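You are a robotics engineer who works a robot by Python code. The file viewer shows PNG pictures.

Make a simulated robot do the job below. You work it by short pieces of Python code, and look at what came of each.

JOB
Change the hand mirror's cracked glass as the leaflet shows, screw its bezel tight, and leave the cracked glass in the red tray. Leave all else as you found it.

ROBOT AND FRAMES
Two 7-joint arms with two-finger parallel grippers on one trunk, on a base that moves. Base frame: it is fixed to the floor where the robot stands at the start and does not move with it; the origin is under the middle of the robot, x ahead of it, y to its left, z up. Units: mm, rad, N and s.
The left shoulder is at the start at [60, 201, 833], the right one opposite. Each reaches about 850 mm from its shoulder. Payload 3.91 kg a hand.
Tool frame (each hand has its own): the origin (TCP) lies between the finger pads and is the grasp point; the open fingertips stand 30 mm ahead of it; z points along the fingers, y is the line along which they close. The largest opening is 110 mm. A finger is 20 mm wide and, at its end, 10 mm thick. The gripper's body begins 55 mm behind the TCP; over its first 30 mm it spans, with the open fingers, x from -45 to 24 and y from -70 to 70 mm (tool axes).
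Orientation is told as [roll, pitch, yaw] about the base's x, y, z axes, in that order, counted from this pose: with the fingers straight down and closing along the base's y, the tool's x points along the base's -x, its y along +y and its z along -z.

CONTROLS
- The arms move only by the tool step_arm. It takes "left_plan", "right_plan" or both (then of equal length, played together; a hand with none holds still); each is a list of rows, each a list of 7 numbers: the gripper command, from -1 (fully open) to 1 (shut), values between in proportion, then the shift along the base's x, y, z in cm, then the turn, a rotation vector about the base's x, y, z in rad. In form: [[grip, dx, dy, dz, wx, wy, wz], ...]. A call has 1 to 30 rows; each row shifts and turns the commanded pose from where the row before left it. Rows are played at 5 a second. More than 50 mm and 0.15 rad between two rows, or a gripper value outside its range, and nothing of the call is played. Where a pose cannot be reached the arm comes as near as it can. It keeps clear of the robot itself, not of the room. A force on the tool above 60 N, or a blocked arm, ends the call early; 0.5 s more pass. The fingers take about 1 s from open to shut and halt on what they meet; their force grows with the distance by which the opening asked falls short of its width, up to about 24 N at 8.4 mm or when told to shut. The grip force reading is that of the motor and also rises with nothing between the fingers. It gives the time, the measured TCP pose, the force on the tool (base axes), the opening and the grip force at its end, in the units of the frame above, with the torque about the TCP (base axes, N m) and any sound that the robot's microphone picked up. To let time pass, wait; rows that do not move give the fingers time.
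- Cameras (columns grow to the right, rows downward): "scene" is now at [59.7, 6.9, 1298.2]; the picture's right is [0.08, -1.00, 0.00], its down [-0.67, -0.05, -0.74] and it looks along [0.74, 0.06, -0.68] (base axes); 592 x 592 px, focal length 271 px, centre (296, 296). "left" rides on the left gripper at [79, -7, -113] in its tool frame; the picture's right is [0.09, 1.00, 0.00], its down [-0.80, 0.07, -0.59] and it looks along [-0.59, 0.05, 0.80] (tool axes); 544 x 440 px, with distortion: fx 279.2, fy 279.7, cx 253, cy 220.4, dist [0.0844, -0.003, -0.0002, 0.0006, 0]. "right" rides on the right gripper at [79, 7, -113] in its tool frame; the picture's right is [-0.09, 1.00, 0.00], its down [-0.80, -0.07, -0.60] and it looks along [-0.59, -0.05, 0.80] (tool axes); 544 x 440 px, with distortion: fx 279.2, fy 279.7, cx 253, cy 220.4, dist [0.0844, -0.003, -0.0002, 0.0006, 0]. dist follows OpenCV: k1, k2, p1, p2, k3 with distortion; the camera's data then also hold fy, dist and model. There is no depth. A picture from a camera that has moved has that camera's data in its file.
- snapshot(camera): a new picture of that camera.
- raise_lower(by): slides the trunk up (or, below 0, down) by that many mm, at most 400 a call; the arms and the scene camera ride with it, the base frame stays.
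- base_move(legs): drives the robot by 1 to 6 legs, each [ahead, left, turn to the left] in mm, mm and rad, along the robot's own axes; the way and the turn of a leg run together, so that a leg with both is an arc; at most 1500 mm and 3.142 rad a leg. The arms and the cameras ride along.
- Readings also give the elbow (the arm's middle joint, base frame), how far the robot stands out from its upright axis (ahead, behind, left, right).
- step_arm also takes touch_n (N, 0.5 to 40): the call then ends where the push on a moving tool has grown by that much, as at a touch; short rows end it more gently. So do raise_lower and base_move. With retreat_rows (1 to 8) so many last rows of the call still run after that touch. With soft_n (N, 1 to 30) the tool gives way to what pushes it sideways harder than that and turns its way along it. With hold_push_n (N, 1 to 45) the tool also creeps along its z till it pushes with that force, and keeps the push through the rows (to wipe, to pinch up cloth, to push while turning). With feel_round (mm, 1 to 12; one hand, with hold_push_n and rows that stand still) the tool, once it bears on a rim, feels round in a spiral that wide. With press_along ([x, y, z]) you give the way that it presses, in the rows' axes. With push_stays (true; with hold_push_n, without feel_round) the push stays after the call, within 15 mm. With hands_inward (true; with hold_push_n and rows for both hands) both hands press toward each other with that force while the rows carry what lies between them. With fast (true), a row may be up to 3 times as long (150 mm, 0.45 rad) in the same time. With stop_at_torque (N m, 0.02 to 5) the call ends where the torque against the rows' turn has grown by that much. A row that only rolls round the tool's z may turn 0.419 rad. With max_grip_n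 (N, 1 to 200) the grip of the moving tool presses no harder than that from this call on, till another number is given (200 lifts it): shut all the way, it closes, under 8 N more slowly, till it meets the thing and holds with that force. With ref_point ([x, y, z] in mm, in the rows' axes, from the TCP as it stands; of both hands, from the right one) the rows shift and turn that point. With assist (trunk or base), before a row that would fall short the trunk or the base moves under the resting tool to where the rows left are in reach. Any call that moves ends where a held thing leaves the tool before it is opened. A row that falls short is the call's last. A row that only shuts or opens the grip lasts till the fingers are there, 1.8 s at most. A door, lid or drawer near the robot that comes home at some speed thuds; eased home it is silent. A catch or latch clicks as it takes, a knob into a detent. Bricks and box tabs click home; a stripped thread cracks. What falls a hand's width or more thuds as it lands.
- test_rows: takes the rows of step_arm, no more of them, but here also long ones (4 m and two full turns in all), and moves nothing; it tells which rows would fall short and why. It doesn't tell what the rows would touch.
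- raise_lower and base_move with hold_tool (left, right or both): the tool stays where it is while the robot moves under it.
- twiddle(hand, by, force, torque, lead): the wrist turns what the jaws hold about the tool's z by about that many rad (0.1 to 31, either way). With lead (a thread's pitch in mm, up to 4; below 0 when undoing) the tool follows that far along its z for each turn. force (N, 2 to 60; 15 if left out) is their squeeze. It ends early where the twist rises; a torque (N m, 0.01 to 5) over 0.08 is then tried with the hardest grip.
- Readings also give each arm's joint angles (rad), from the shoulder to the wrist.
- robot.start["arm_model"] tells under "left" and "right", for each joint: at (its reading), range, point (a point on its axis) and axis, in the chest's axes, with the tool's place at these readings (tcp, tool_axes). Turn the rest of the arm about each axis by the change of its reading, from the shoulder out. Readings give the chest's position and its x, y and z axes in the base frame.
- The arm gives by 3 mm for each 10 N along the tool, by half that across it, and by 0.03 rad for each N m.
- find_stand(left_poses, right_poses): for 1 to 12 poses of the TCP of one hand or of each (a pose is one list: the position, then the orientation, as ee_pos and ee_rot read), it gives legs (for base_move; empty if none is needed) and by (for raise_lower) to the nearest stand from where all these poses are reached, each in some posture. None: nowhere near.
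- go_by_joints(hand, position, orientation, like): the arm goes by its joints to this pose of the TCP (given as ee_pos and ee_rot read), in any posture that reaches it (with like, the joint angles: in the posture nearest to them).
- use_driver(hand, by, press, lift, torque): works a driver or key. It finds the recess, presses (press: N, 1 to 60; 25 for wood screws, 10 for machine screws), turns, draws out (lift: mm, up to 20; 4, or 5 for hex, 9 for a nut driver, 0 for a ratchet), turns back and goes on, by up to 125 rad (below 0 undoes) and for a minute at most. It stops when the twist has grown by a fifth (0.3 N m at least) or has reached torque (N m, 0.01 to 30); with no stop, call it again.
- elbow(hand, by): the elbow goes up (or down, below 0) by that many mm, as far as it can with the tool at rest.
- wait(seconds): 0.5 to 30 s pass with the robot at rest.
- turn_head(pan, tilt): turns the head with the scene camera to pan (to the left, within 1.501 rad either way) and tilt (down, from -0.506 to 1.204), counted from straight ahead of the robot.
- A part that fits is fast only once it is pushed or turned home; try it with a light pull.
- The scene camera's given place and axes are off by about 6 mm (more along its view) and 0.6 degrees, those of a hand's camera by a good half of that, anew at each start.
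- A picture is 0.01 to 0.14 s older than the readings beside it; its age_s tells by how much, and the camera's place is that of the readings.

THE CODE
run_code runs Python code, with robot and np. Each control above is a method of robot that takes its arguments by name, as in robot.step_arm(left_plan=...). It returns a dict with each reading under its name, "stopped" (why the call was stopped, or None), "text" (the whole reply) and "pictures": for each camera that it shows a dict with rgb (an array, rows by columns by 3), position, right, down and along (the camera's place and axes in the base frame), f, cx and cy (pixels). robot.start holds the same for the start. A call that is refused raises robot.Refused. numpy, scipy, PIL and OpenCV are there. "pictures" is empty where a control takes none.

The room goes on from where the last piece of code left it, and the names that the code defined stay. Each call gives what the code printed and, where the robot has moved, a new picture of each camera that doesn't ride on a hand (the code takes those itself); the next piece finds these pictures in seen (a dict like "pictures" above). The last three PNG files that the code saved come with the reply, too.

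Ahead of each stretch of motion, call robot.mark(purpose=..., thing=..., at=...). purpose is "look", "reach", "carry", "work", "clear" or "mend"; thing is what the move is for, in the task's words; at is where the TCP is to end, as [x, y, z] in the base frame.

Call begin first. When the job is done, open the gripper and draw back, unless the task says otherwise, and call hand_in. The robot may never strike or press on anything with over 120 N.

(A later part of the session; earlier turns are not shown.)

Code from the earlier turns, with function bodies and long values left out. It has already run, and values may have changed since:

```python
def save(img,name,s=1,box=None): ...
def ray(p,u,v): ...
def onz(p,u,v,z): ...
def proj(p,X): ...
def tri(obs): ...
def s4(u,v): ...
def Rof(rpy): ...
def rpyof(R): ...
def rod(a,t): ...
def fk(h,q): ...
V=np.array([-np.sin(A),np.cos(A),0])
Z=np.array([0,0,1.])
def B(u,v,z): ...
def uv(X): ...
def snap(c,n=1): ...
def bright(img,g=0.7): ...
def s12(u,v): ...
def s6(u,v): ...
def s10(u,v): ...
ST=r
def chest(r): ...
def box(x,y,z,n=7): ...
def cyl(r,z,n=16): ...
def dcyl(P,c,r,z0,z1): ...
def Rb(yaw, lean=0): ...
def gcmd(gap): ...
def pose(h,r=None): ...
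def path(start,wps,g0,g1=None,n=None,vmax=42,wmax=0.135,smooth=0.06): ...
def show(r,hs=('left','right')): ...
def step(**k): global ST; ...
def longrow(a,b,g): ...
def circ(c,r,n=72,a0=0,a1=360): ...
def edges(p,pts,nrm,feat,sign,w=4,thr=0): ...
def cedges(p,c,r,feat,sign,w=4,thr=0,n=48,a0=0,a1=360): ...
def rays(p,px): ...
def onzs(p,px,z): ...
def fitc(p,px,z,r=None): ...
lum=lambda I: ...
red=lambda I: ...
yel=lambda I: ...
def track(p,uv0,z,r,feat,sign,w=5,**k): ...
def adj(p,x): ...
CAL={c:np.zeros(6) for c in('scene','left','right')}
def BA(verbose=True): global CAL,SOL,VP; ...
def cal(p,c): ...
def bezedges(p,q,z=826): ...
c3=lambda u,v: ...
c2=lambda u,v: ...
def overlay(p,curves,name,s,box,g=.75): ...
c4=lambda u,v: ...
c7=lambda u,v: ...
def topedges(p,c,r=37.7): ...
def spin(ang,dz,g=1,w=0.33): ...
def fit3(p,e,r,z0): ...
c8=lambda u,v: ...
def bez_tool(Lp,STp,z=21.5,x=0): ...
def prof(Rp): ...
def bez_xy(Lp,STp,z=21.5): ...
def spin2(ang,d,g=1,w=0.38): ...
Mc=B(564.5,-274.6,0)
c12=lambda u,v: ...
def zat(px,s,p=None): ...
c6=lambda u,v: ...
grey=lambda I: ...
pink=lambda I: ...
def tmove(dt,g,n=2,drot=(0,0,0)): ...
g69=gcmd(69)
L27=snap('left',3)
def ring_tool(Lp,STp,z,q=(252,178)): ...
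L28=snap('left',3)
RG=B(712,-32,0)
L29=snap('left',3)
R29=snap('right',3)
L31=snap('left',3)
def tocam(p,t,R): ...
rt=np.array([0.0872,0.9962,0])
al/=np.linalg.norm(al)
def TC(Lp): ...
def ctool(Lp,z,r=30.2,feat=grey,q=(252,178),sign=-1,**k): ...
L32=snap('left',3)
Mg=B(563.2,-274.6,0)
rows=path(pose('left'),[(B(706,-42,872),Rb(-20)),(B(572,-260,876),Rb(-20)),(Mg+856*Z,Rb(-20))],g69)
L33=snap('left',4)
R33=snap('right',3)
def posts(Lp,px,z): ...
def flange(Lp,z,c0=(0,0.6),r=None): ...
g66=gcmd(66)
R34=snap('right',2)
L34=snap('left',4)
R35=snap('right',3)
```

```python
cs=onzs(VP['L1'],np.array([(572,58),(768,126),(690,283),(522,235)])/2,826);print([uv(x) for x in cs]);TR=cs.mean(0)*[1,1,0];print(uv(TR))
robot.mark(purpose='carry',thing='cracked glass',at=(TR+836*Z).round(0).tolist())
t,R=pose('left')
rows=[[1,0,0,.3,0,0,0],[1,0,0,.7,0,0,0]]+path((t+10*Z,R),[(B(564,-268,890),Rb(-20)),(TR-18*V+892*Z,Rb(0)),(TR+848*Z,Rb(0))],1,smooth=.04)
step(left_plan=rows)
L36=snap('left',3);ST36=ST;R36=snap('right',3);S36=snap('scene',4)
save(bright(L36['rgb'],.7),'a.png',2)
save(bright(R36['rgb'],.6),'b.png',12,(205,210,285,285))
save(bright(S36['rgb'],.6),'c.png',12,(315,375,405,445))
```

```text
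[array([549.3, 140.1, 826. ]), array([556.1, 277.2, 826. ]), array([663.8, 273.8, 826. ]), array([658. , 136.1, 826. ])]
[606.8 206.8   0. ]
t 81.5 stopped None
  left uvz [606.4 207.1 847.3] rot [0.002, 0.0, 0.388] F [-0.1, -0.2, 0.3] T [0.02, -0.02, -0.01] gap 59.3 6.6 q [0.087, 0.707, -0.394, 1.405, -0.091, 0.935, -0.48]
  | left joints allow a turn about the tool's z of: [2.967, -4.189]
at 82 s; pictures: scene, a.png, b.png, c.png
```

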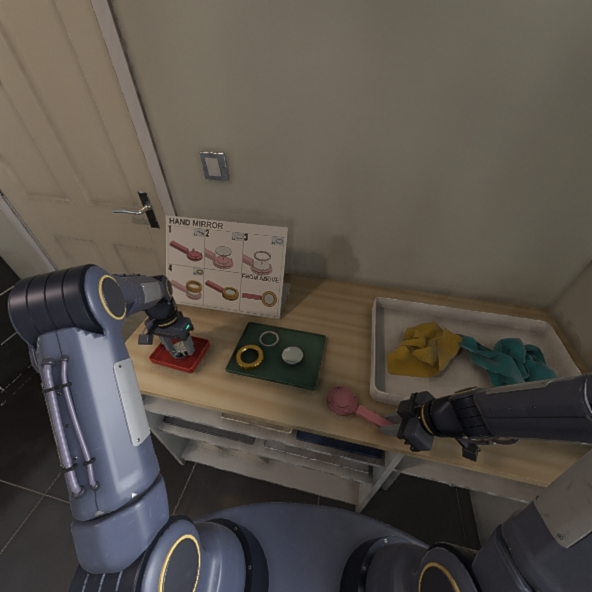

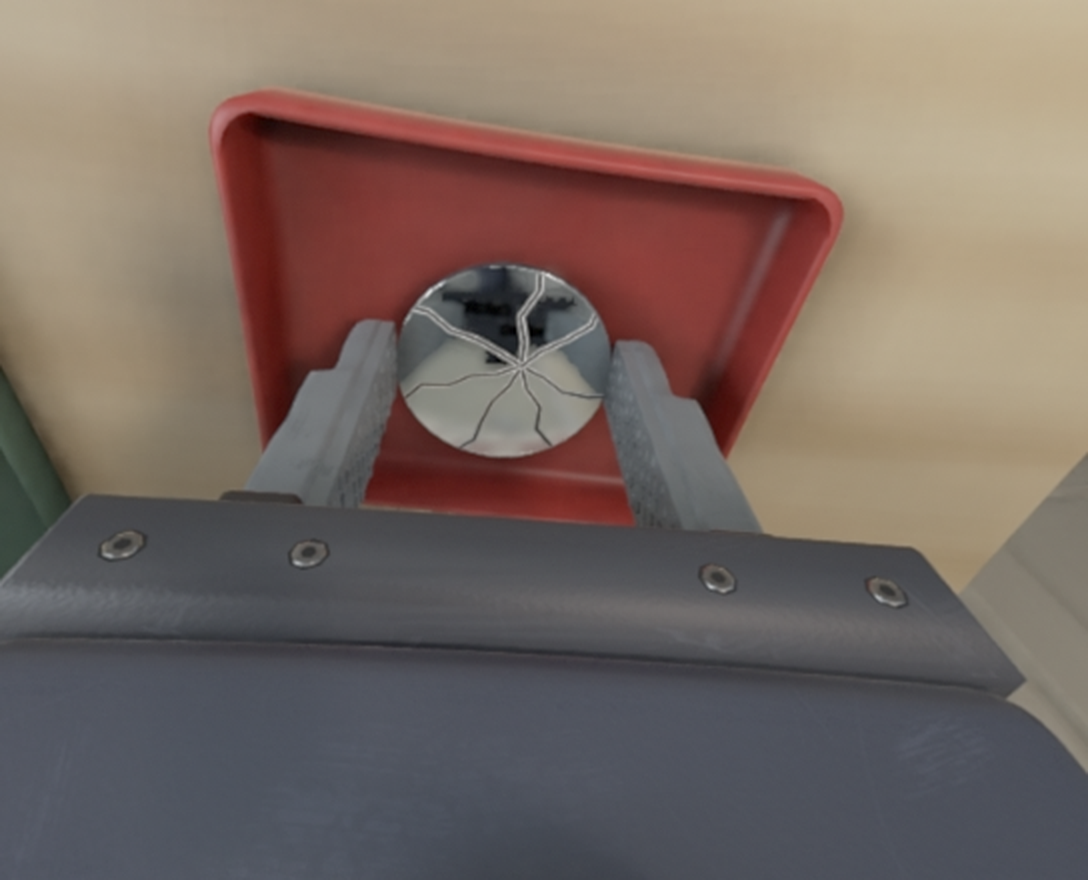

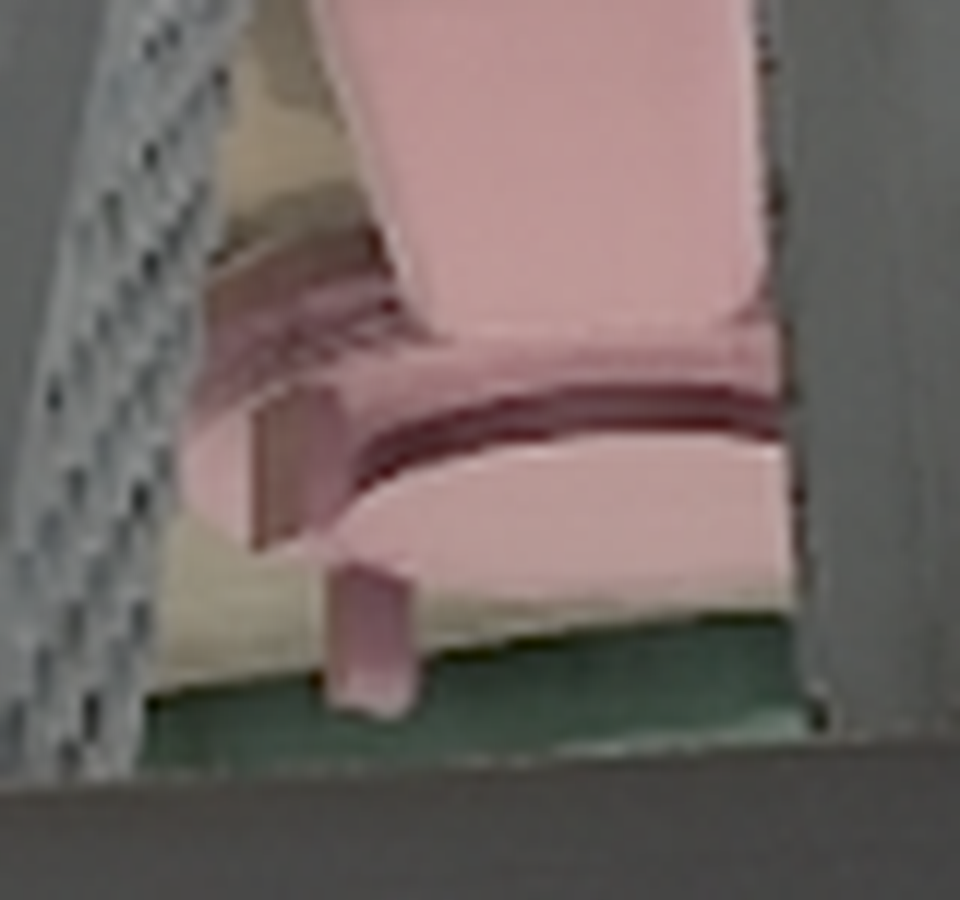

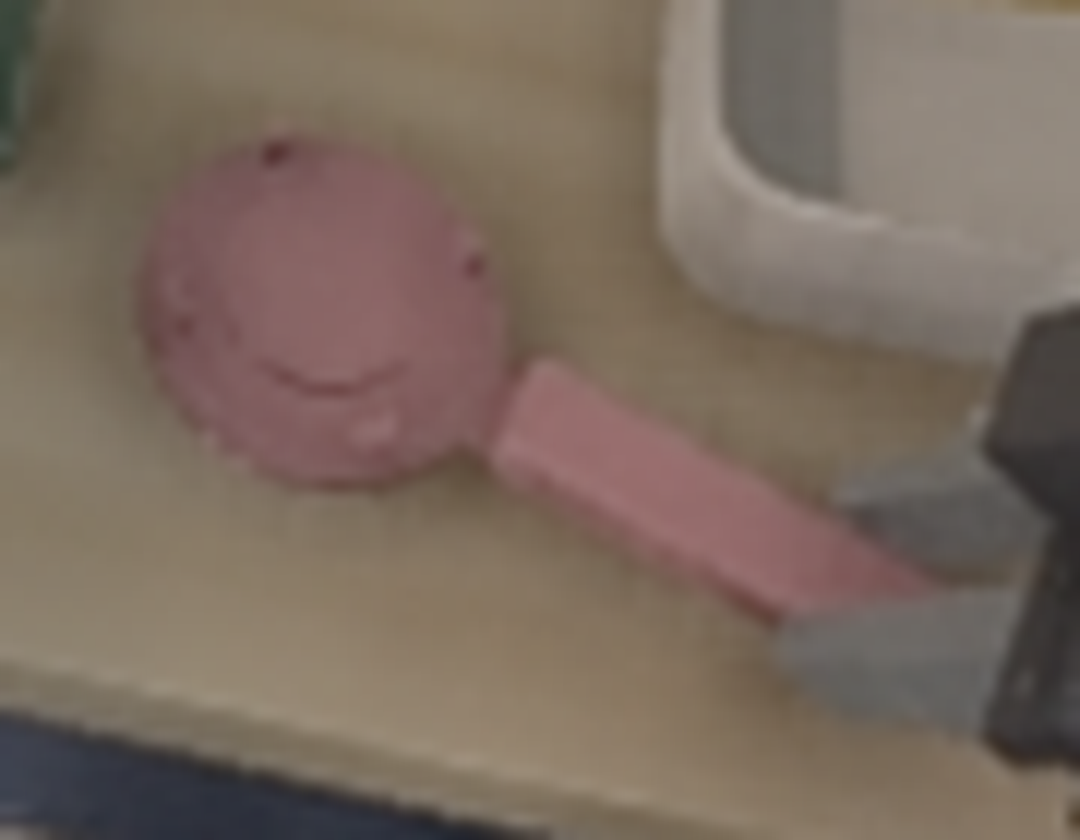

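```python
step(left_plan=[[1,0,0,-.3,0,0,0]]*2+[[1,0,0,-.17,0,0,0]]*7,touch_n=2)
assert ST['stopped']
robot.mark(purpose='clear',thing='cracked glass',at=(TR+885*Z).round(0).tolist())
g70=gcmd(70)
step(left_plan=[[g70,0,0,0,0,0,0]])
L37=snap('left',2)
NG=B(665.3,-118.8,0)
robot.mark(purpose='reach',thing='new glass',at=(NG+843*Z).round(0).tolist())
step(left_plan=path(pose('left'),[(TR-6*V+888*Z,Rb(0)),(NG+14*V+886*Z,Rb(-20)),(NG+855*Z,Rb(-20))],g70,smooth=.04))
L38=snap('left',4);ST38=ST
save(bright(L37['rgb'],.7),'b.png',3,(100,40,430,270))
save(bright(L38['rgb'],.7),'a.png',6,(150,90,350,250))
grn=lambda I:100*(I[...,1]-I[...,0])/(I[...,0]+I[...,1]+10)
for z in(36,38,40): print(ctool(L38,z,feat=grn,sign=1,q=(253,170),w=7))
print(ctool(L36,26.3,feat=pink,sign=1))
```

```text
t 83.9 stopped stopped in row 9 (left hand): the force on the tool changed by as much as was asked; the commanded pose now lies on the row's line, as far along as the tool got
  left uvz [608.7 207.4 834.9] rot [0.002, 0.0, 0.388] F [-0.1, -0.1, 0.1] T [0.01, -0.01, 0.0] gap 59.3 6.4 q [0.103, 0.733, -0.389, 1.403, -0.087, 0.911, -0.483]
  | left joints allow a turn about the tool's z of: [2.967, -4.189]
  | stopped in row 9 (left hand): the force on the tool changed by as much as was asked; the commanded pose now lies on the row's line, as far along as the tool got
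t 84.6 stopped None
  left uvz [608.6 207.6 835.1] rot [0.002, 0.002, 0.388] F [-0.8, 0.1, 0.5] T [0.0, -0.02, 0.0] gap 69.9 0.1 q [0.103, 0.733, -0.389, 1.403, -0.087, 0.913, -0.483]
  | left joints allow a turn about the tool's z of: [2.967, -4.189]
t 88.2 stopped None
  left uvz [ 664.9 -118.8  855.1] rot [-0.003, -0.006, 0.045] F [-0.1, 0.7, -0.2] T [0.02, 0.01, -0.01] gap 69.9 0.1 q [-0.468, 0.894, -0.244, 1.429, -0.173, 0.941, -0.08]
  | left joints allow a turn about the tool's z of: [3.316, -3.84]
(array([ 2.66,  1.48, 36.  ]), np.float64(30.11), np.float64(0.11))
(array([ 1.64,  1.57, 38.  ]), np.float64(30.52), np.float64(0.09))
(array([ 0.61,  1.67, 40.  ]), np.float64(30.93), np.float64(0.1))
(array([-0.29,  0.46, 26.3 ]), np.float64(30.67), np.float64(0.14))
at 88 s; pictures: scene, b.png, a.png
```

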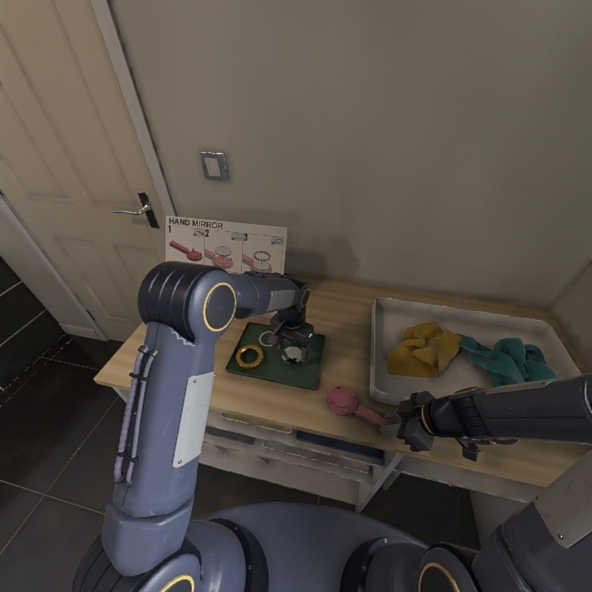

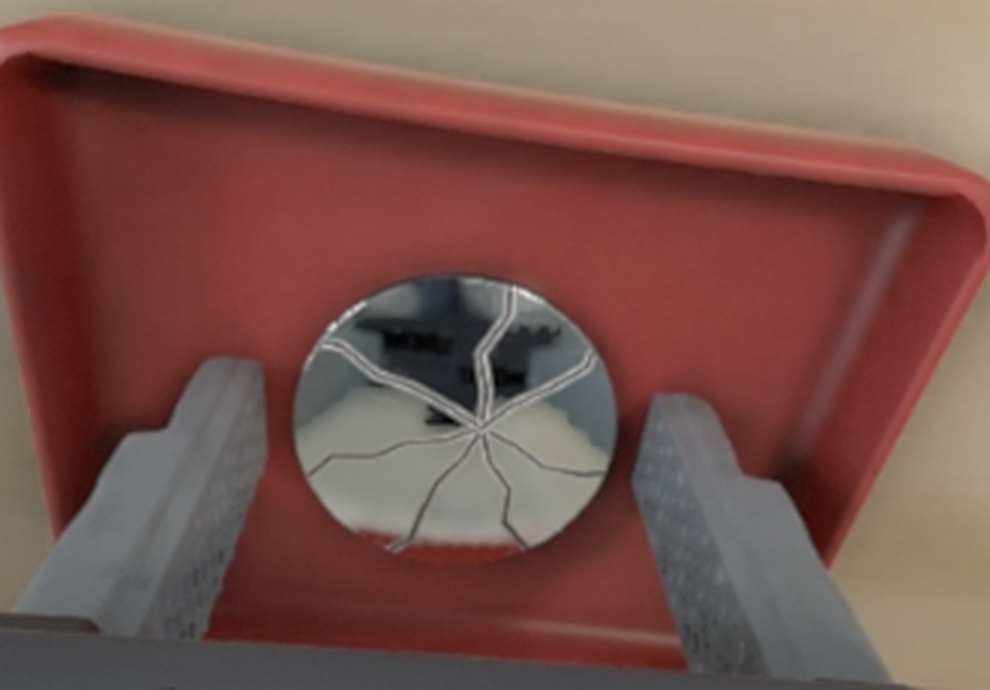

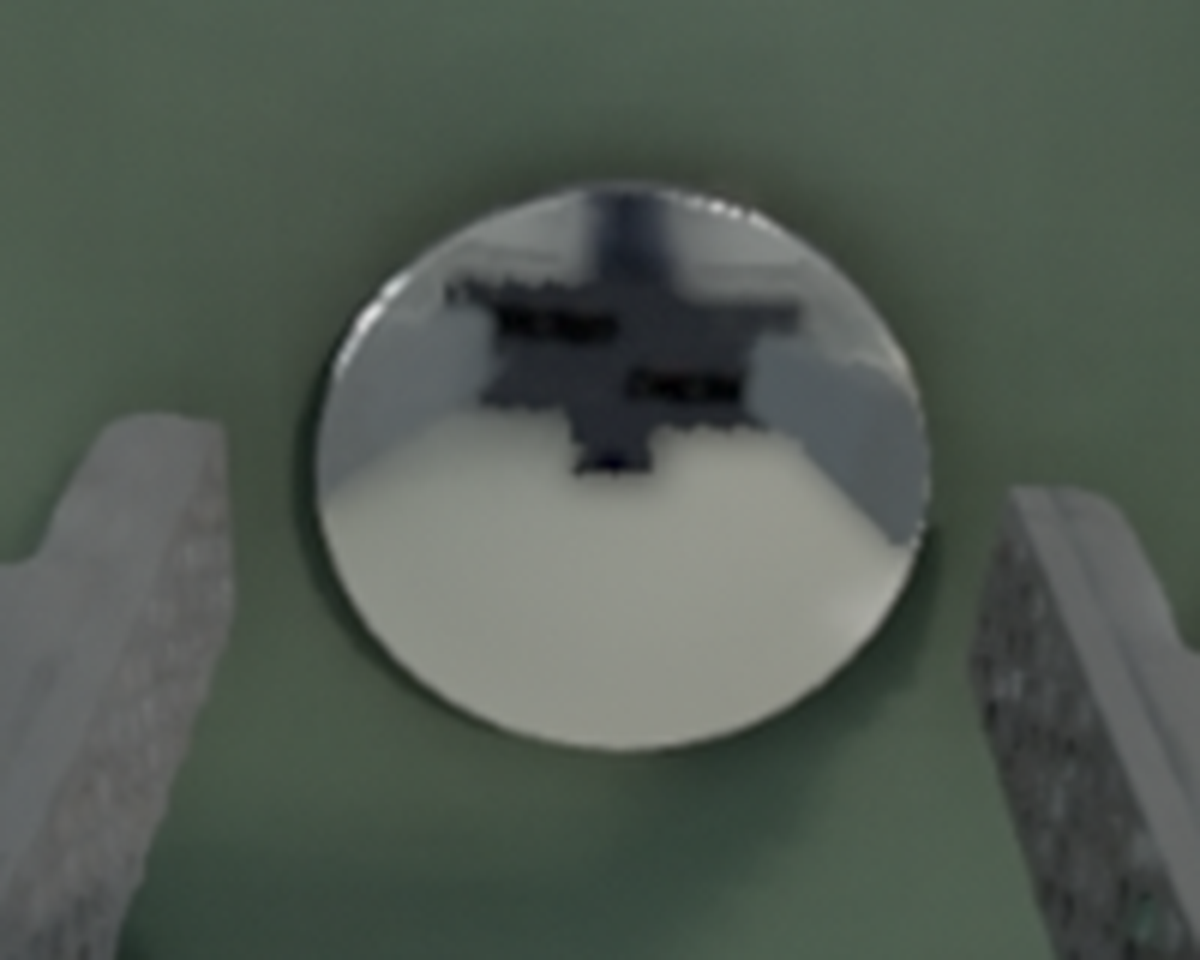

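```python
step(left_plan=tmove([1.9,1.05,5],g70,1)+tmove([0,0,6.9],g70,2),touch_n=2.5)
if not ST['stopped']: step(left_plan=[[1,0,0,0,0,0,0]],max_grip_n=8)
L39=snap('left',4);ST39=ST
print(ctool(L39,26,feat=grn,sign=1))
save(bright(L39['rgb'],.7),'a.png',6,(150,90,350,250))
```

```text
t 89.2 stopped None
  left uvz [ 663.3 -117.4  843.5] rot [-0.003, -0.004, 0.045] F [-0.3, 1.3, 0.0] T [-0.02, -0.02, -0.01] gap 69.9 0.0 q [-0.459, 0.909, -0.244, 1.447, -0.176, 0.906, -0.08]
  | left joints allow a turn about the tool's z of: [3.316, -3.84]
t 90.8 stopped None
  left uvz [ 664.2 -117.3  841.9] rot [-0.003, 0.002, 0.045] F [-0.3, 0.0, -0.5] T [-0.04, -0.03, 0.01] gap 59.2 6.4 q [-0.457, 0.913, -0.244, 1.438, -0.175, 0.918, -0.082]
  | left joints allow a turn about the tool's z of: [3.316, -3.84]
(array([-1.27,  0.63, 26.  ]), np.float64(30.74), np.float64(0.11))
at 91 s; pictures: scene, a.png
```

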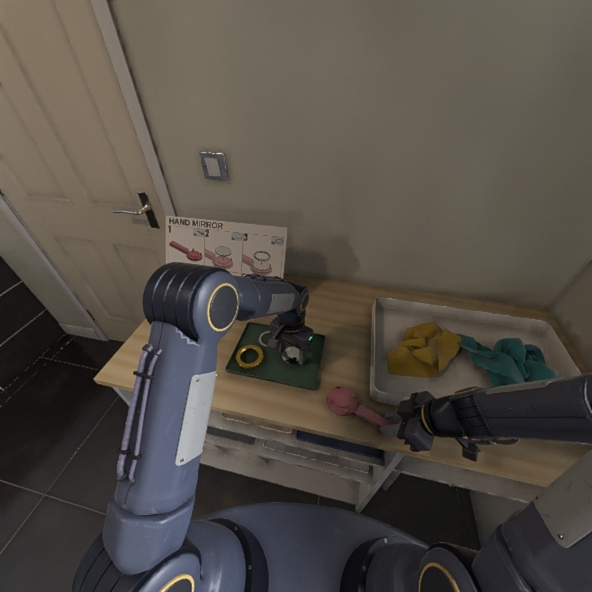

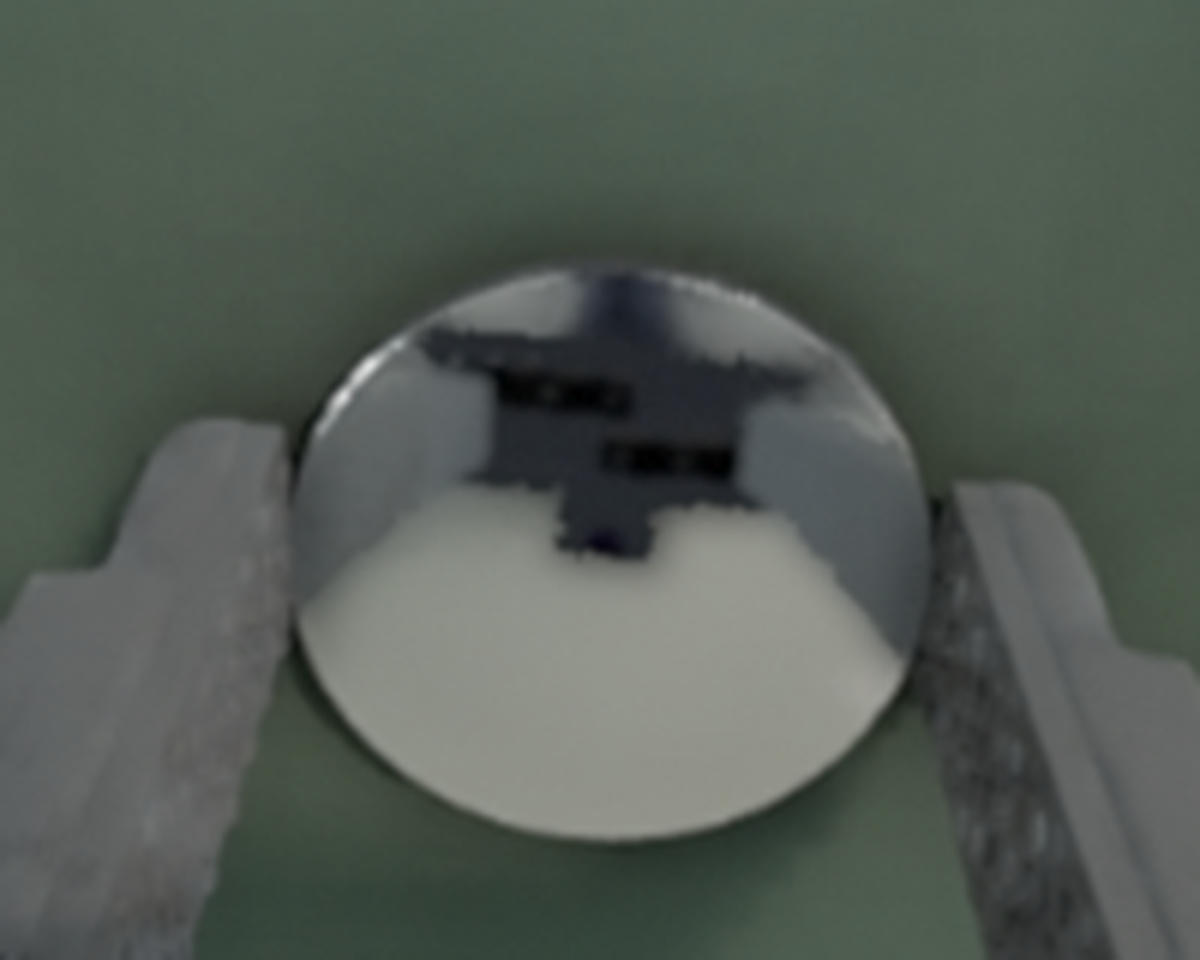

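```python
Mg=B(562.2,-274.0,0)
robot.mark(purpose='carry',thing='new glass',at=(Mg+845*Z).round(0).tolist())
t,R=pose('left')
step(left_plan=[[1,0,0,.5,0,0,0]]+path((t+5*Z,R),[(B(658,-126,872),Rb(-20)),(B(568,-265,872),Rb(-20)),(Mg+856.5*Z,Rb(-20))],1,smooth=.05))
L40=snap('left',4);ST40=ST;R40=snap('right',3)
for z in(52,53,54,55):print(flange(L40,z))
save(bright(L40['rgb'],.7),'a.png',6,(150,90,350,250))
save(bright(R40['rgb'],.6),'b.png',12,(205,210,285,285))
```

```text
t 92.7 stopped None
  left uvz [ 561.7 -274.5  858.2] rot [0.003, -0.003, 0.046] F [0.3, 0.6, -0.2] T [0.02, 0.03, -0.02] gap 59.2 6.5 q [-0.855, 0.904, -0.23, 1.634, -0.122, 0.843, 0.288]
  | left joints allow a turn about the tool's z of: [3.84, -3.491]
(array([-0.65,  1.6 , 52.  ]), np.float64(39.1), np.float64(0.16), 40)
(array([-1.13,  1.64, 53.  ]), np.float64(39.34), np.float64(0.16), 40)
(array([-1.63,  1.69, 54.  ]), np.float64(39.6), np.float64(0.16), 40)
(array([-2.11,  1.73, 55.  ]), np.float64(39.83), np.float64(0.16), 40)
at 93 s; pictures: scene, a.png, b.png
```

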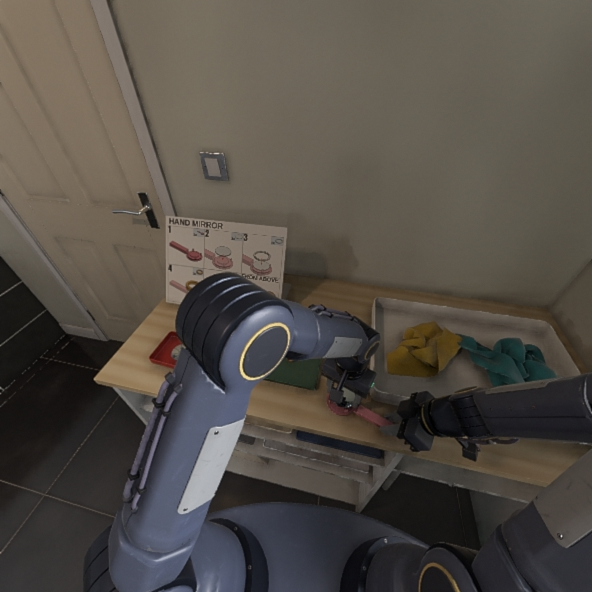

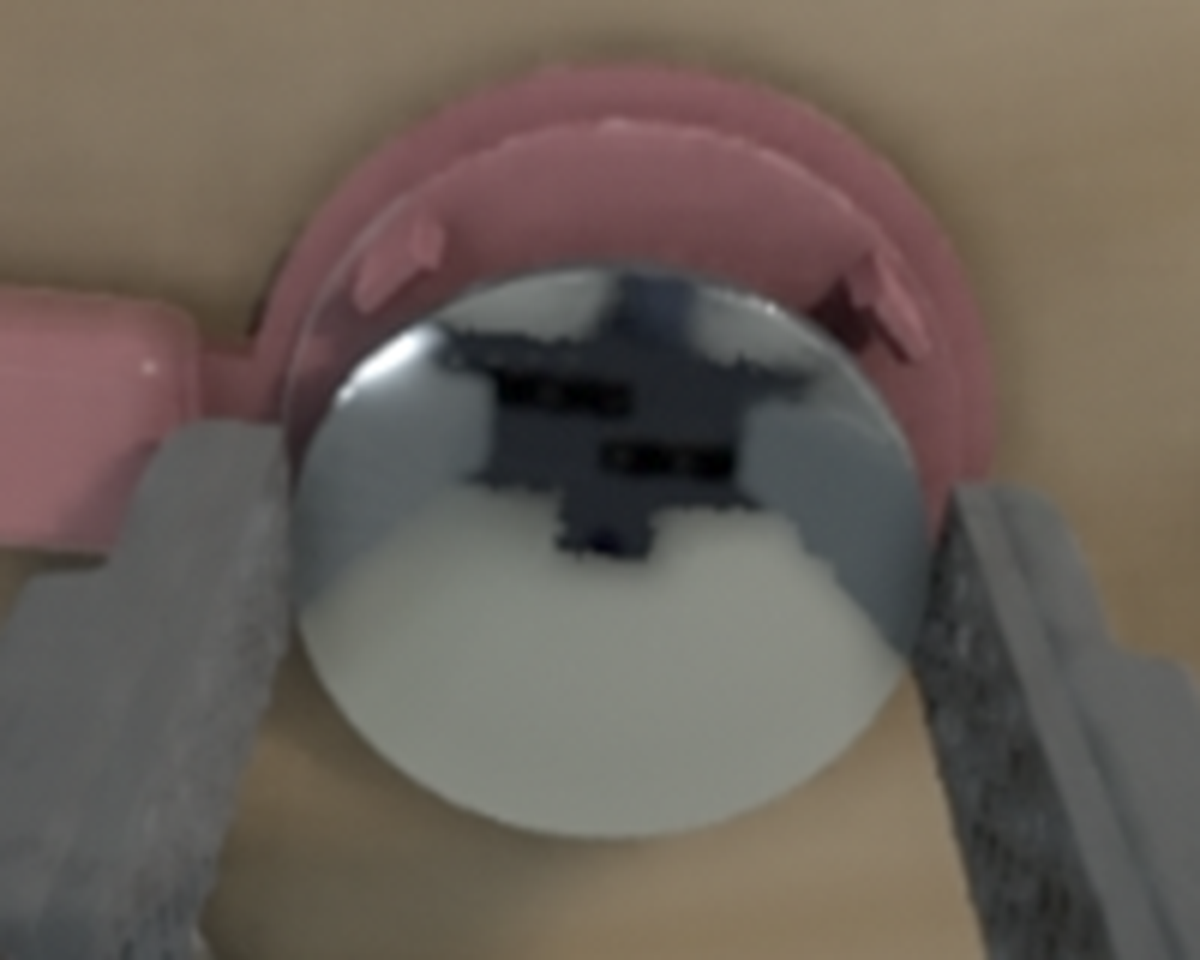

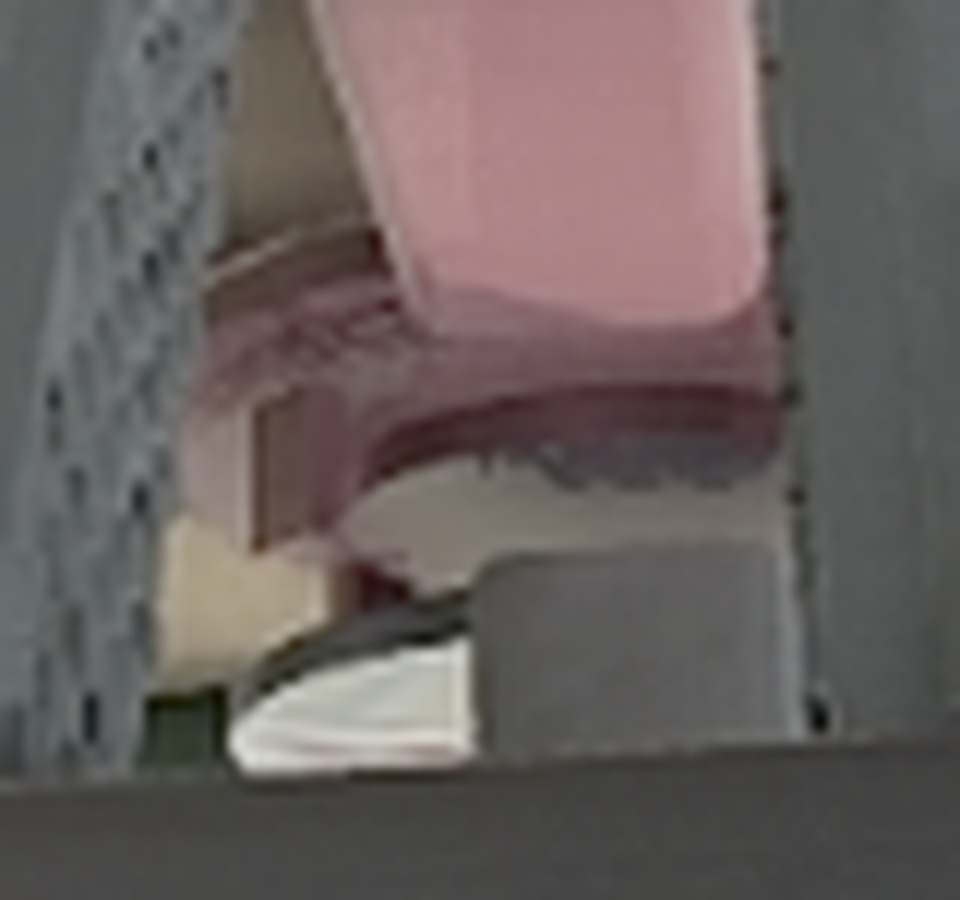

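```python
step(left_plan=tmove([0,1.1,3.8],1,2),touch_n=2)
L41=snap('left',4);ST41=ST;R41=snap('right',3)
for z in(49,50,51):print(flange(L41,z))
print(ctool(L41,26,feat=pink,sign=1))
save(bright(L41['rgb'],.7),'a.png',6,(150,90,350,250))
save(np.hstack([bright(x['rgb'],.6)[215:285,210:280] for x in(R35,R41)]),'b.png',10)
```

```text
t 93.6 stopped None
  left uvz [ 562.5 -273.5  854.3] rot [0.003, -0.004, 0.045] F [0.3, -0.5, -1.0] T [-0.05, 0.0, 0.01] gap 59.2 6.0 q [-0.85, 0.909, -0.23, 1.635, -0.122, 0.834, 0.284]
  | left joints allow a turn about the tool's z of: [3.84, -3.491]
(array([-1.27,  1.19, 49.  ]), np.float64(39.28), np.float64(0.14), 40)
(array([-1.81,  1.21, 50.  ]), np.float64(39.56), np.float64(0.15), 40)
(array([-2.29,  1.27, 51.  ]), np.float64(39.79), np.float64(0.14), 40)
(array([-0.97,  0.43, 26.  ]), np.float64(30.57), np.float64(0.13))
at 94 s; pictures: scene, a.png, b.png
```

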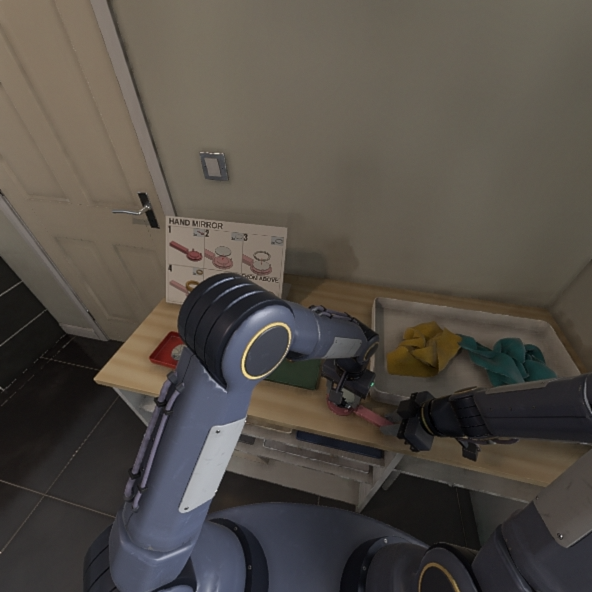

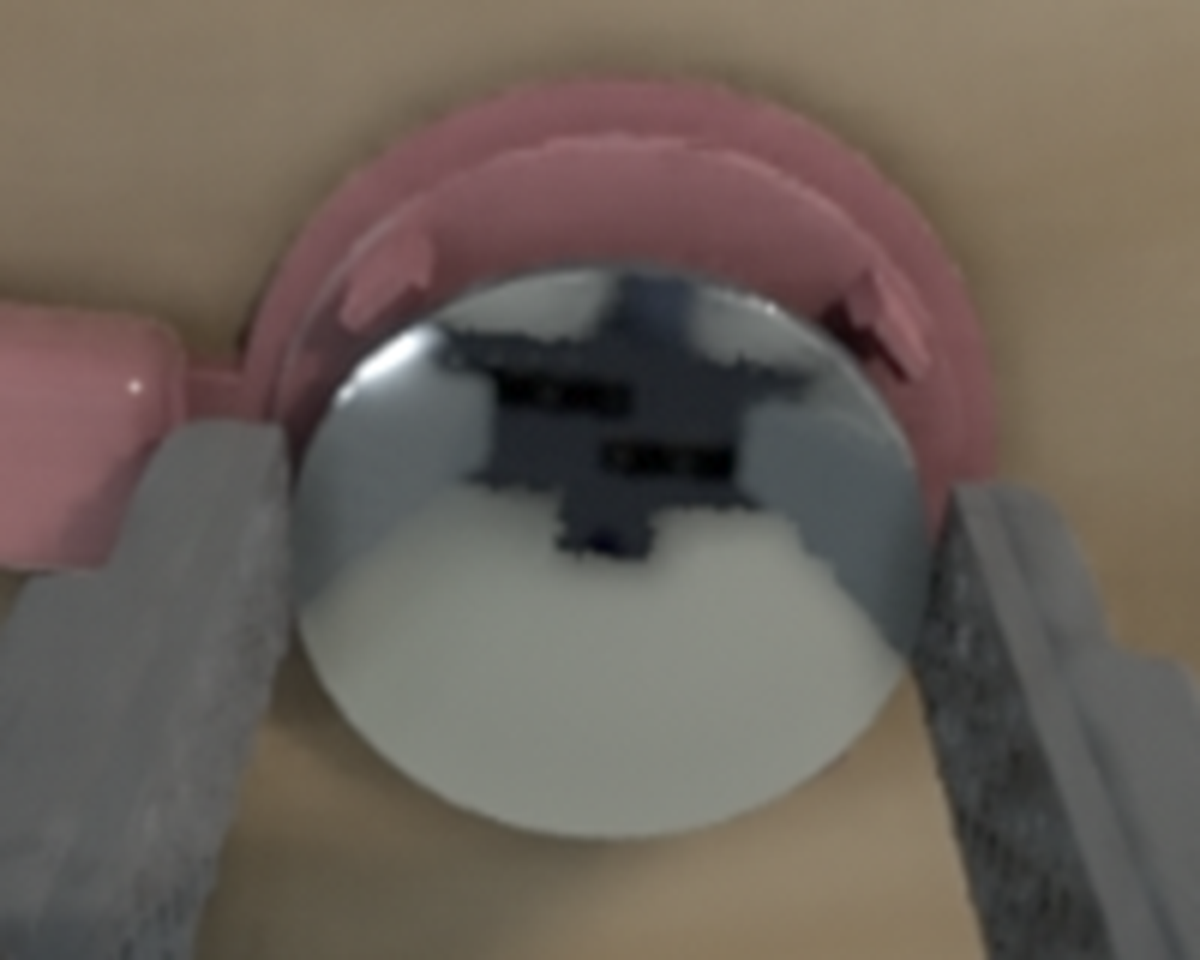

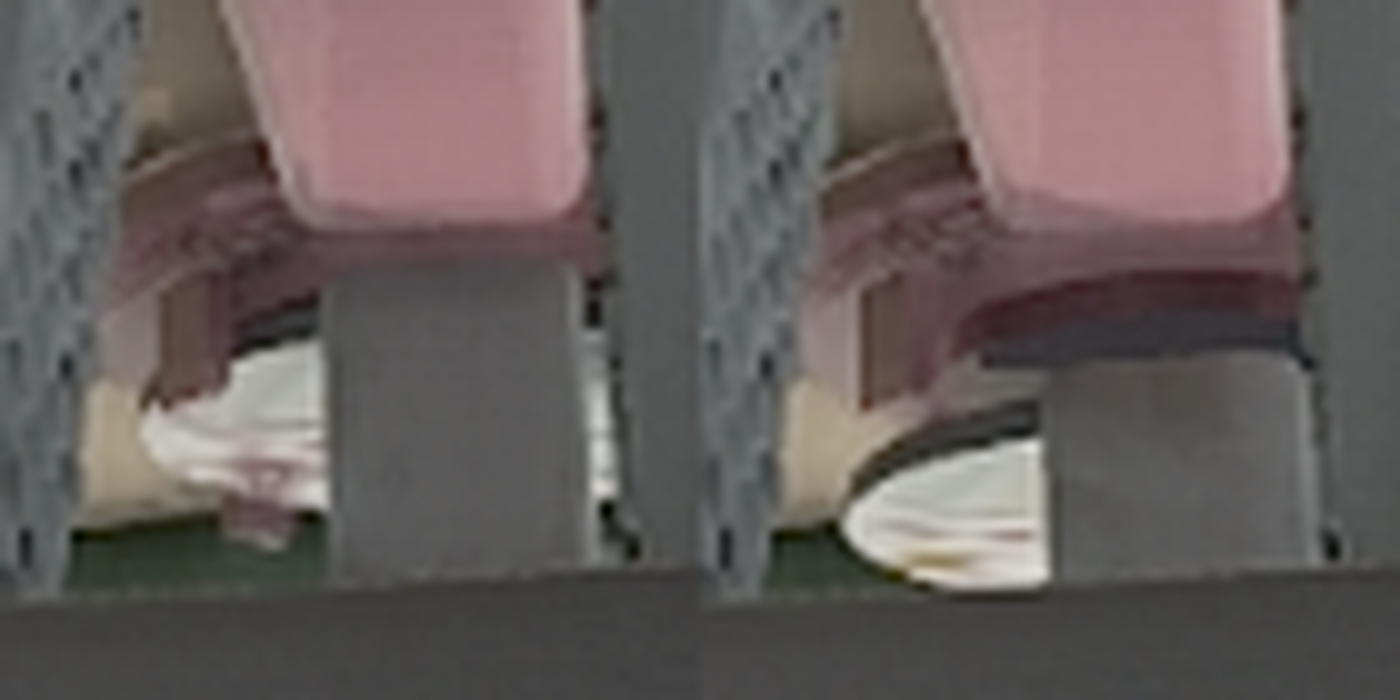

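```python
step(left_plan=tmove([-0.3,0.55,0.6],1,1)+tmove([0,0,10.4],1,8),touch_n=2)
L42=snap('left',4);ST42=ST;R42=snap('right',3)
for z in(41,42,43):print(flange(L42,z))
print(ctool(L42,26,feat=pink,sign=1))
save(bright(L42['rgb'],.7),'a.png',6,(150,90,350,250))
save(np.hstack([bright(x['rgb'],.6)[215:285,210:280] for x in(R35,R42)]),'b.png',10)
```

```text
t 96.1 stopped stopped in row 9 (left hand): the force on the tool changed by as much as was asked; the commanded pose now lies on the row's line, as far along as the tool got
  left uvz [ 561.3 -273.   845. ] rot [0.003, -0.004, 0.045] F [0.0, -0.1, 0.4] T [0.0, 0.03, -0.01] gap 59.2 6.9 q [-0.843, 0.925, -0.23, 1.641, -0.122, 0.812, 0.284]
  | left joints allow a turn about the tool's z of: [3.84, -3.491]
  | stopped in row 9 (left hand): the force on the tool changed by as much as was asked; the commanded pose now lies on the row's line, as far along as the tool got
(array([-1.57,  0.55, 41.  ]), np.float64(39.21), np.float64(0.11), 40)
(array([-2.09,  0.59, 42.  ]), np.float64(39.46), np.float64(0.11), 40)
(array([-2.62,  0.64, 43.  ]), np.float64(39.72), np.float64(0.12), 40)
(array([ 4.02,  0.03, 26.  ]), np.float64(33.02), np.float64(0.1))
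at 96 s; pictures: scene, a.png, b.png
```

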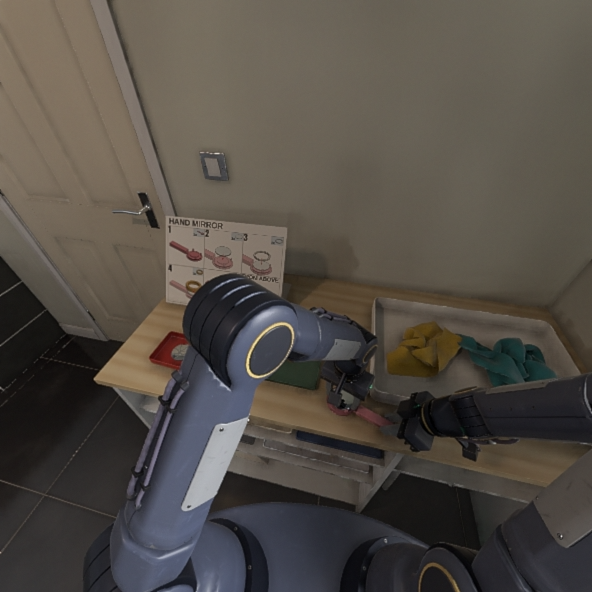

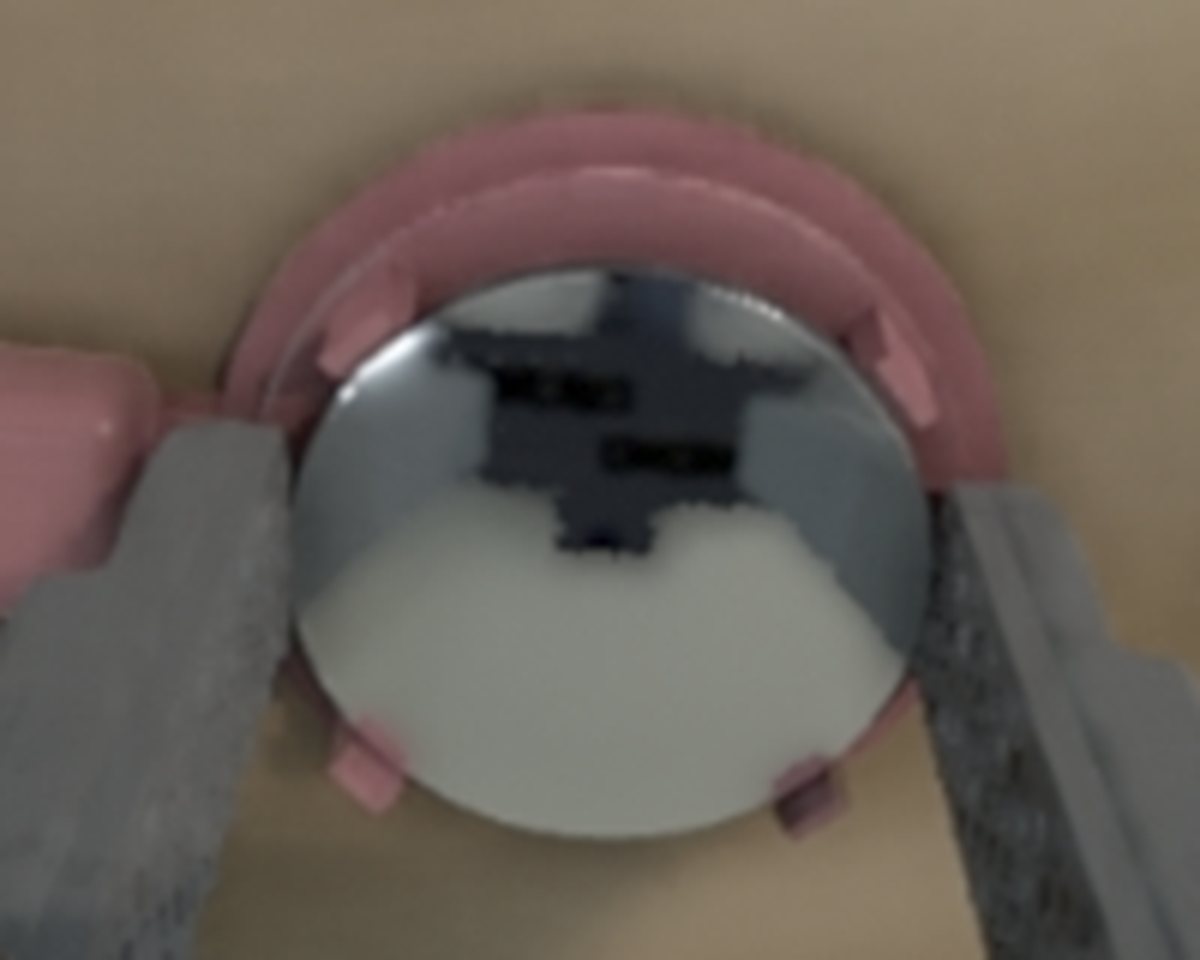

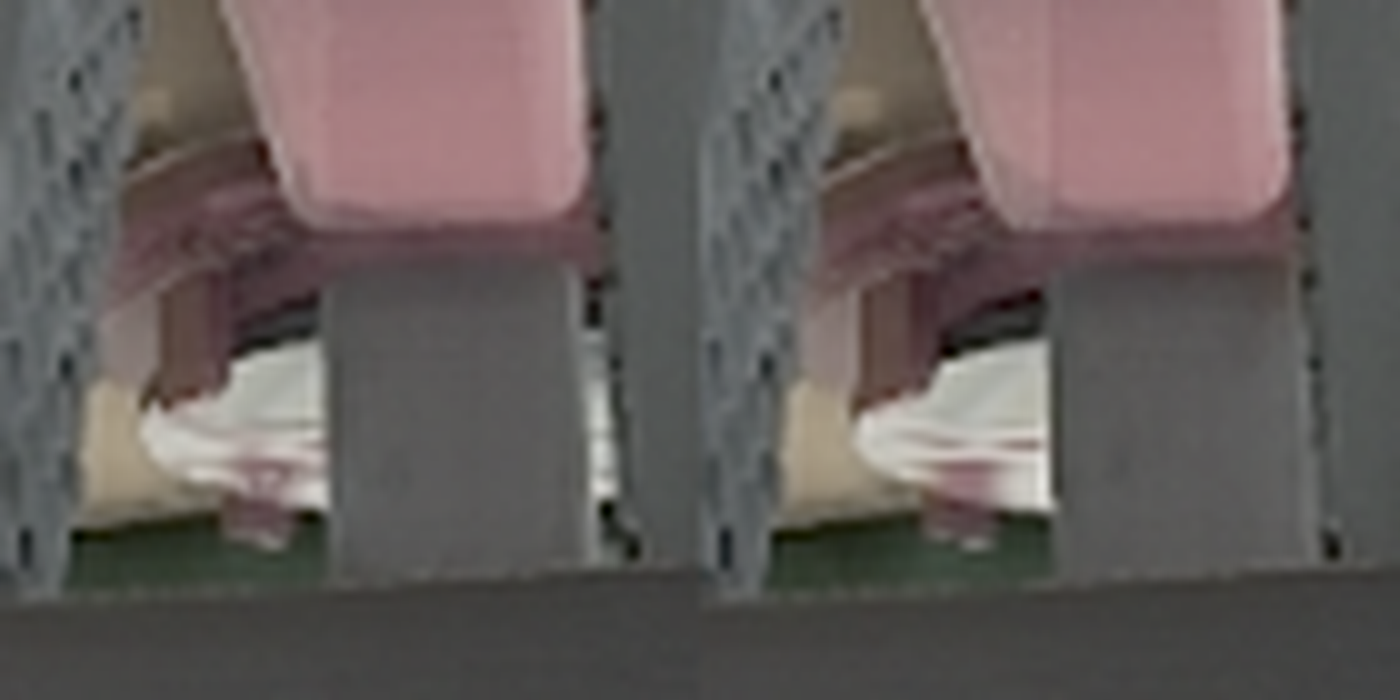

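```python
robot.mark(purpose='clear',thing='new glass',at=(Mg+875*Z).round(0).tolist())
step(left_plan=[[g66,0,0,0,0,0,0]])
L43=snap('left',3)
RG=B(712.3,-31,0)
robot.mark(purpose='reach',thing='ring',at=(RG+837*Z).round(0).tolist())
t,R=pose('left')
rows=[[g66,0,0,.6,0,0,0]]+path((t+6*Z,R),[(B(566,-266,876),Rb(-20)),(B(706,-42,872),Rb(-20)),(RG+847*Z,Rb(-20))],g66,smooth=.05)
for r_ in rows[3:]: r_[0]=g70
step(left_plan=rows)
L44=snap('left',4);ST44=ST;R44=snap('right',3)
print('at release',ctool(L31,26.4,feat=grn,sign=1),ctool(L32,26.4,feat=grn,sign=1))
for z in(35,36,37,38): print(ctool(L44,z,feat=grn,sign=1,q=(253,170),w=7))
save(np.hstack([bright(x['rgb'],.7)[90:250,150:350] for x in(L43,L44)]),'a.png',4)
save(np.hstack([bright(x['rgb'],.6)[215:285,210:280] for x in(R29,R44)]),'b.png',10)
```

```text
t 96.7 stopped None
  left uvz [ 561.8 -272.7  844.7] rot [0.003, -0.004, 0.045] F [-0.5, -0.1, 0.2] T [-0.03, 0.01, -0.02] gap 66.1 0.0 q [-0.841, 0.927, -0.229, 1.639, -0.122, 0.813, 0.283]
  | left joints allow a turn about the tool's z of: [3.84, -3.491]
t 99.5 stopped None
  left uvz [713.6 -30.1 845.1] rot [-0.003, 0.001, 0.045] F [0.3, 0.5, -0.1] T [-0.01, 0.02, -0.04] gap 70.2 0.0 q [-0.272, 0.958, -0.246, 1.216, -0.169, 1.03, -0.278]
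  | left joints allow a turn about the tool's z of: [3.142, -3.84]
at release (array([ 0.45,  0.73, 26.4 ]), np.float64(30.83), np.float64(0.16)) (array([ 0.8,  0.7, 26.4]), np.float64(30.66), np.float64(0.15))
(array([ 8.5e-01, -3.0e-02,  3.5e+01]), np.float64(30.61), np.float64(0.16))
(array([3.2e-01, 1.0e-02, 3.6e+01]), np.float64(30.82), np.float64(0.17))
(array([-0.21,  0.05, 37.  ]), np.float64(31.03), np.float64(0.17))
(array([-0.73,  0.09, 38.  ]), np.float64(31.24), np.float64(0.17))
at 100 s; pictures: scene, a.png, b.png
```

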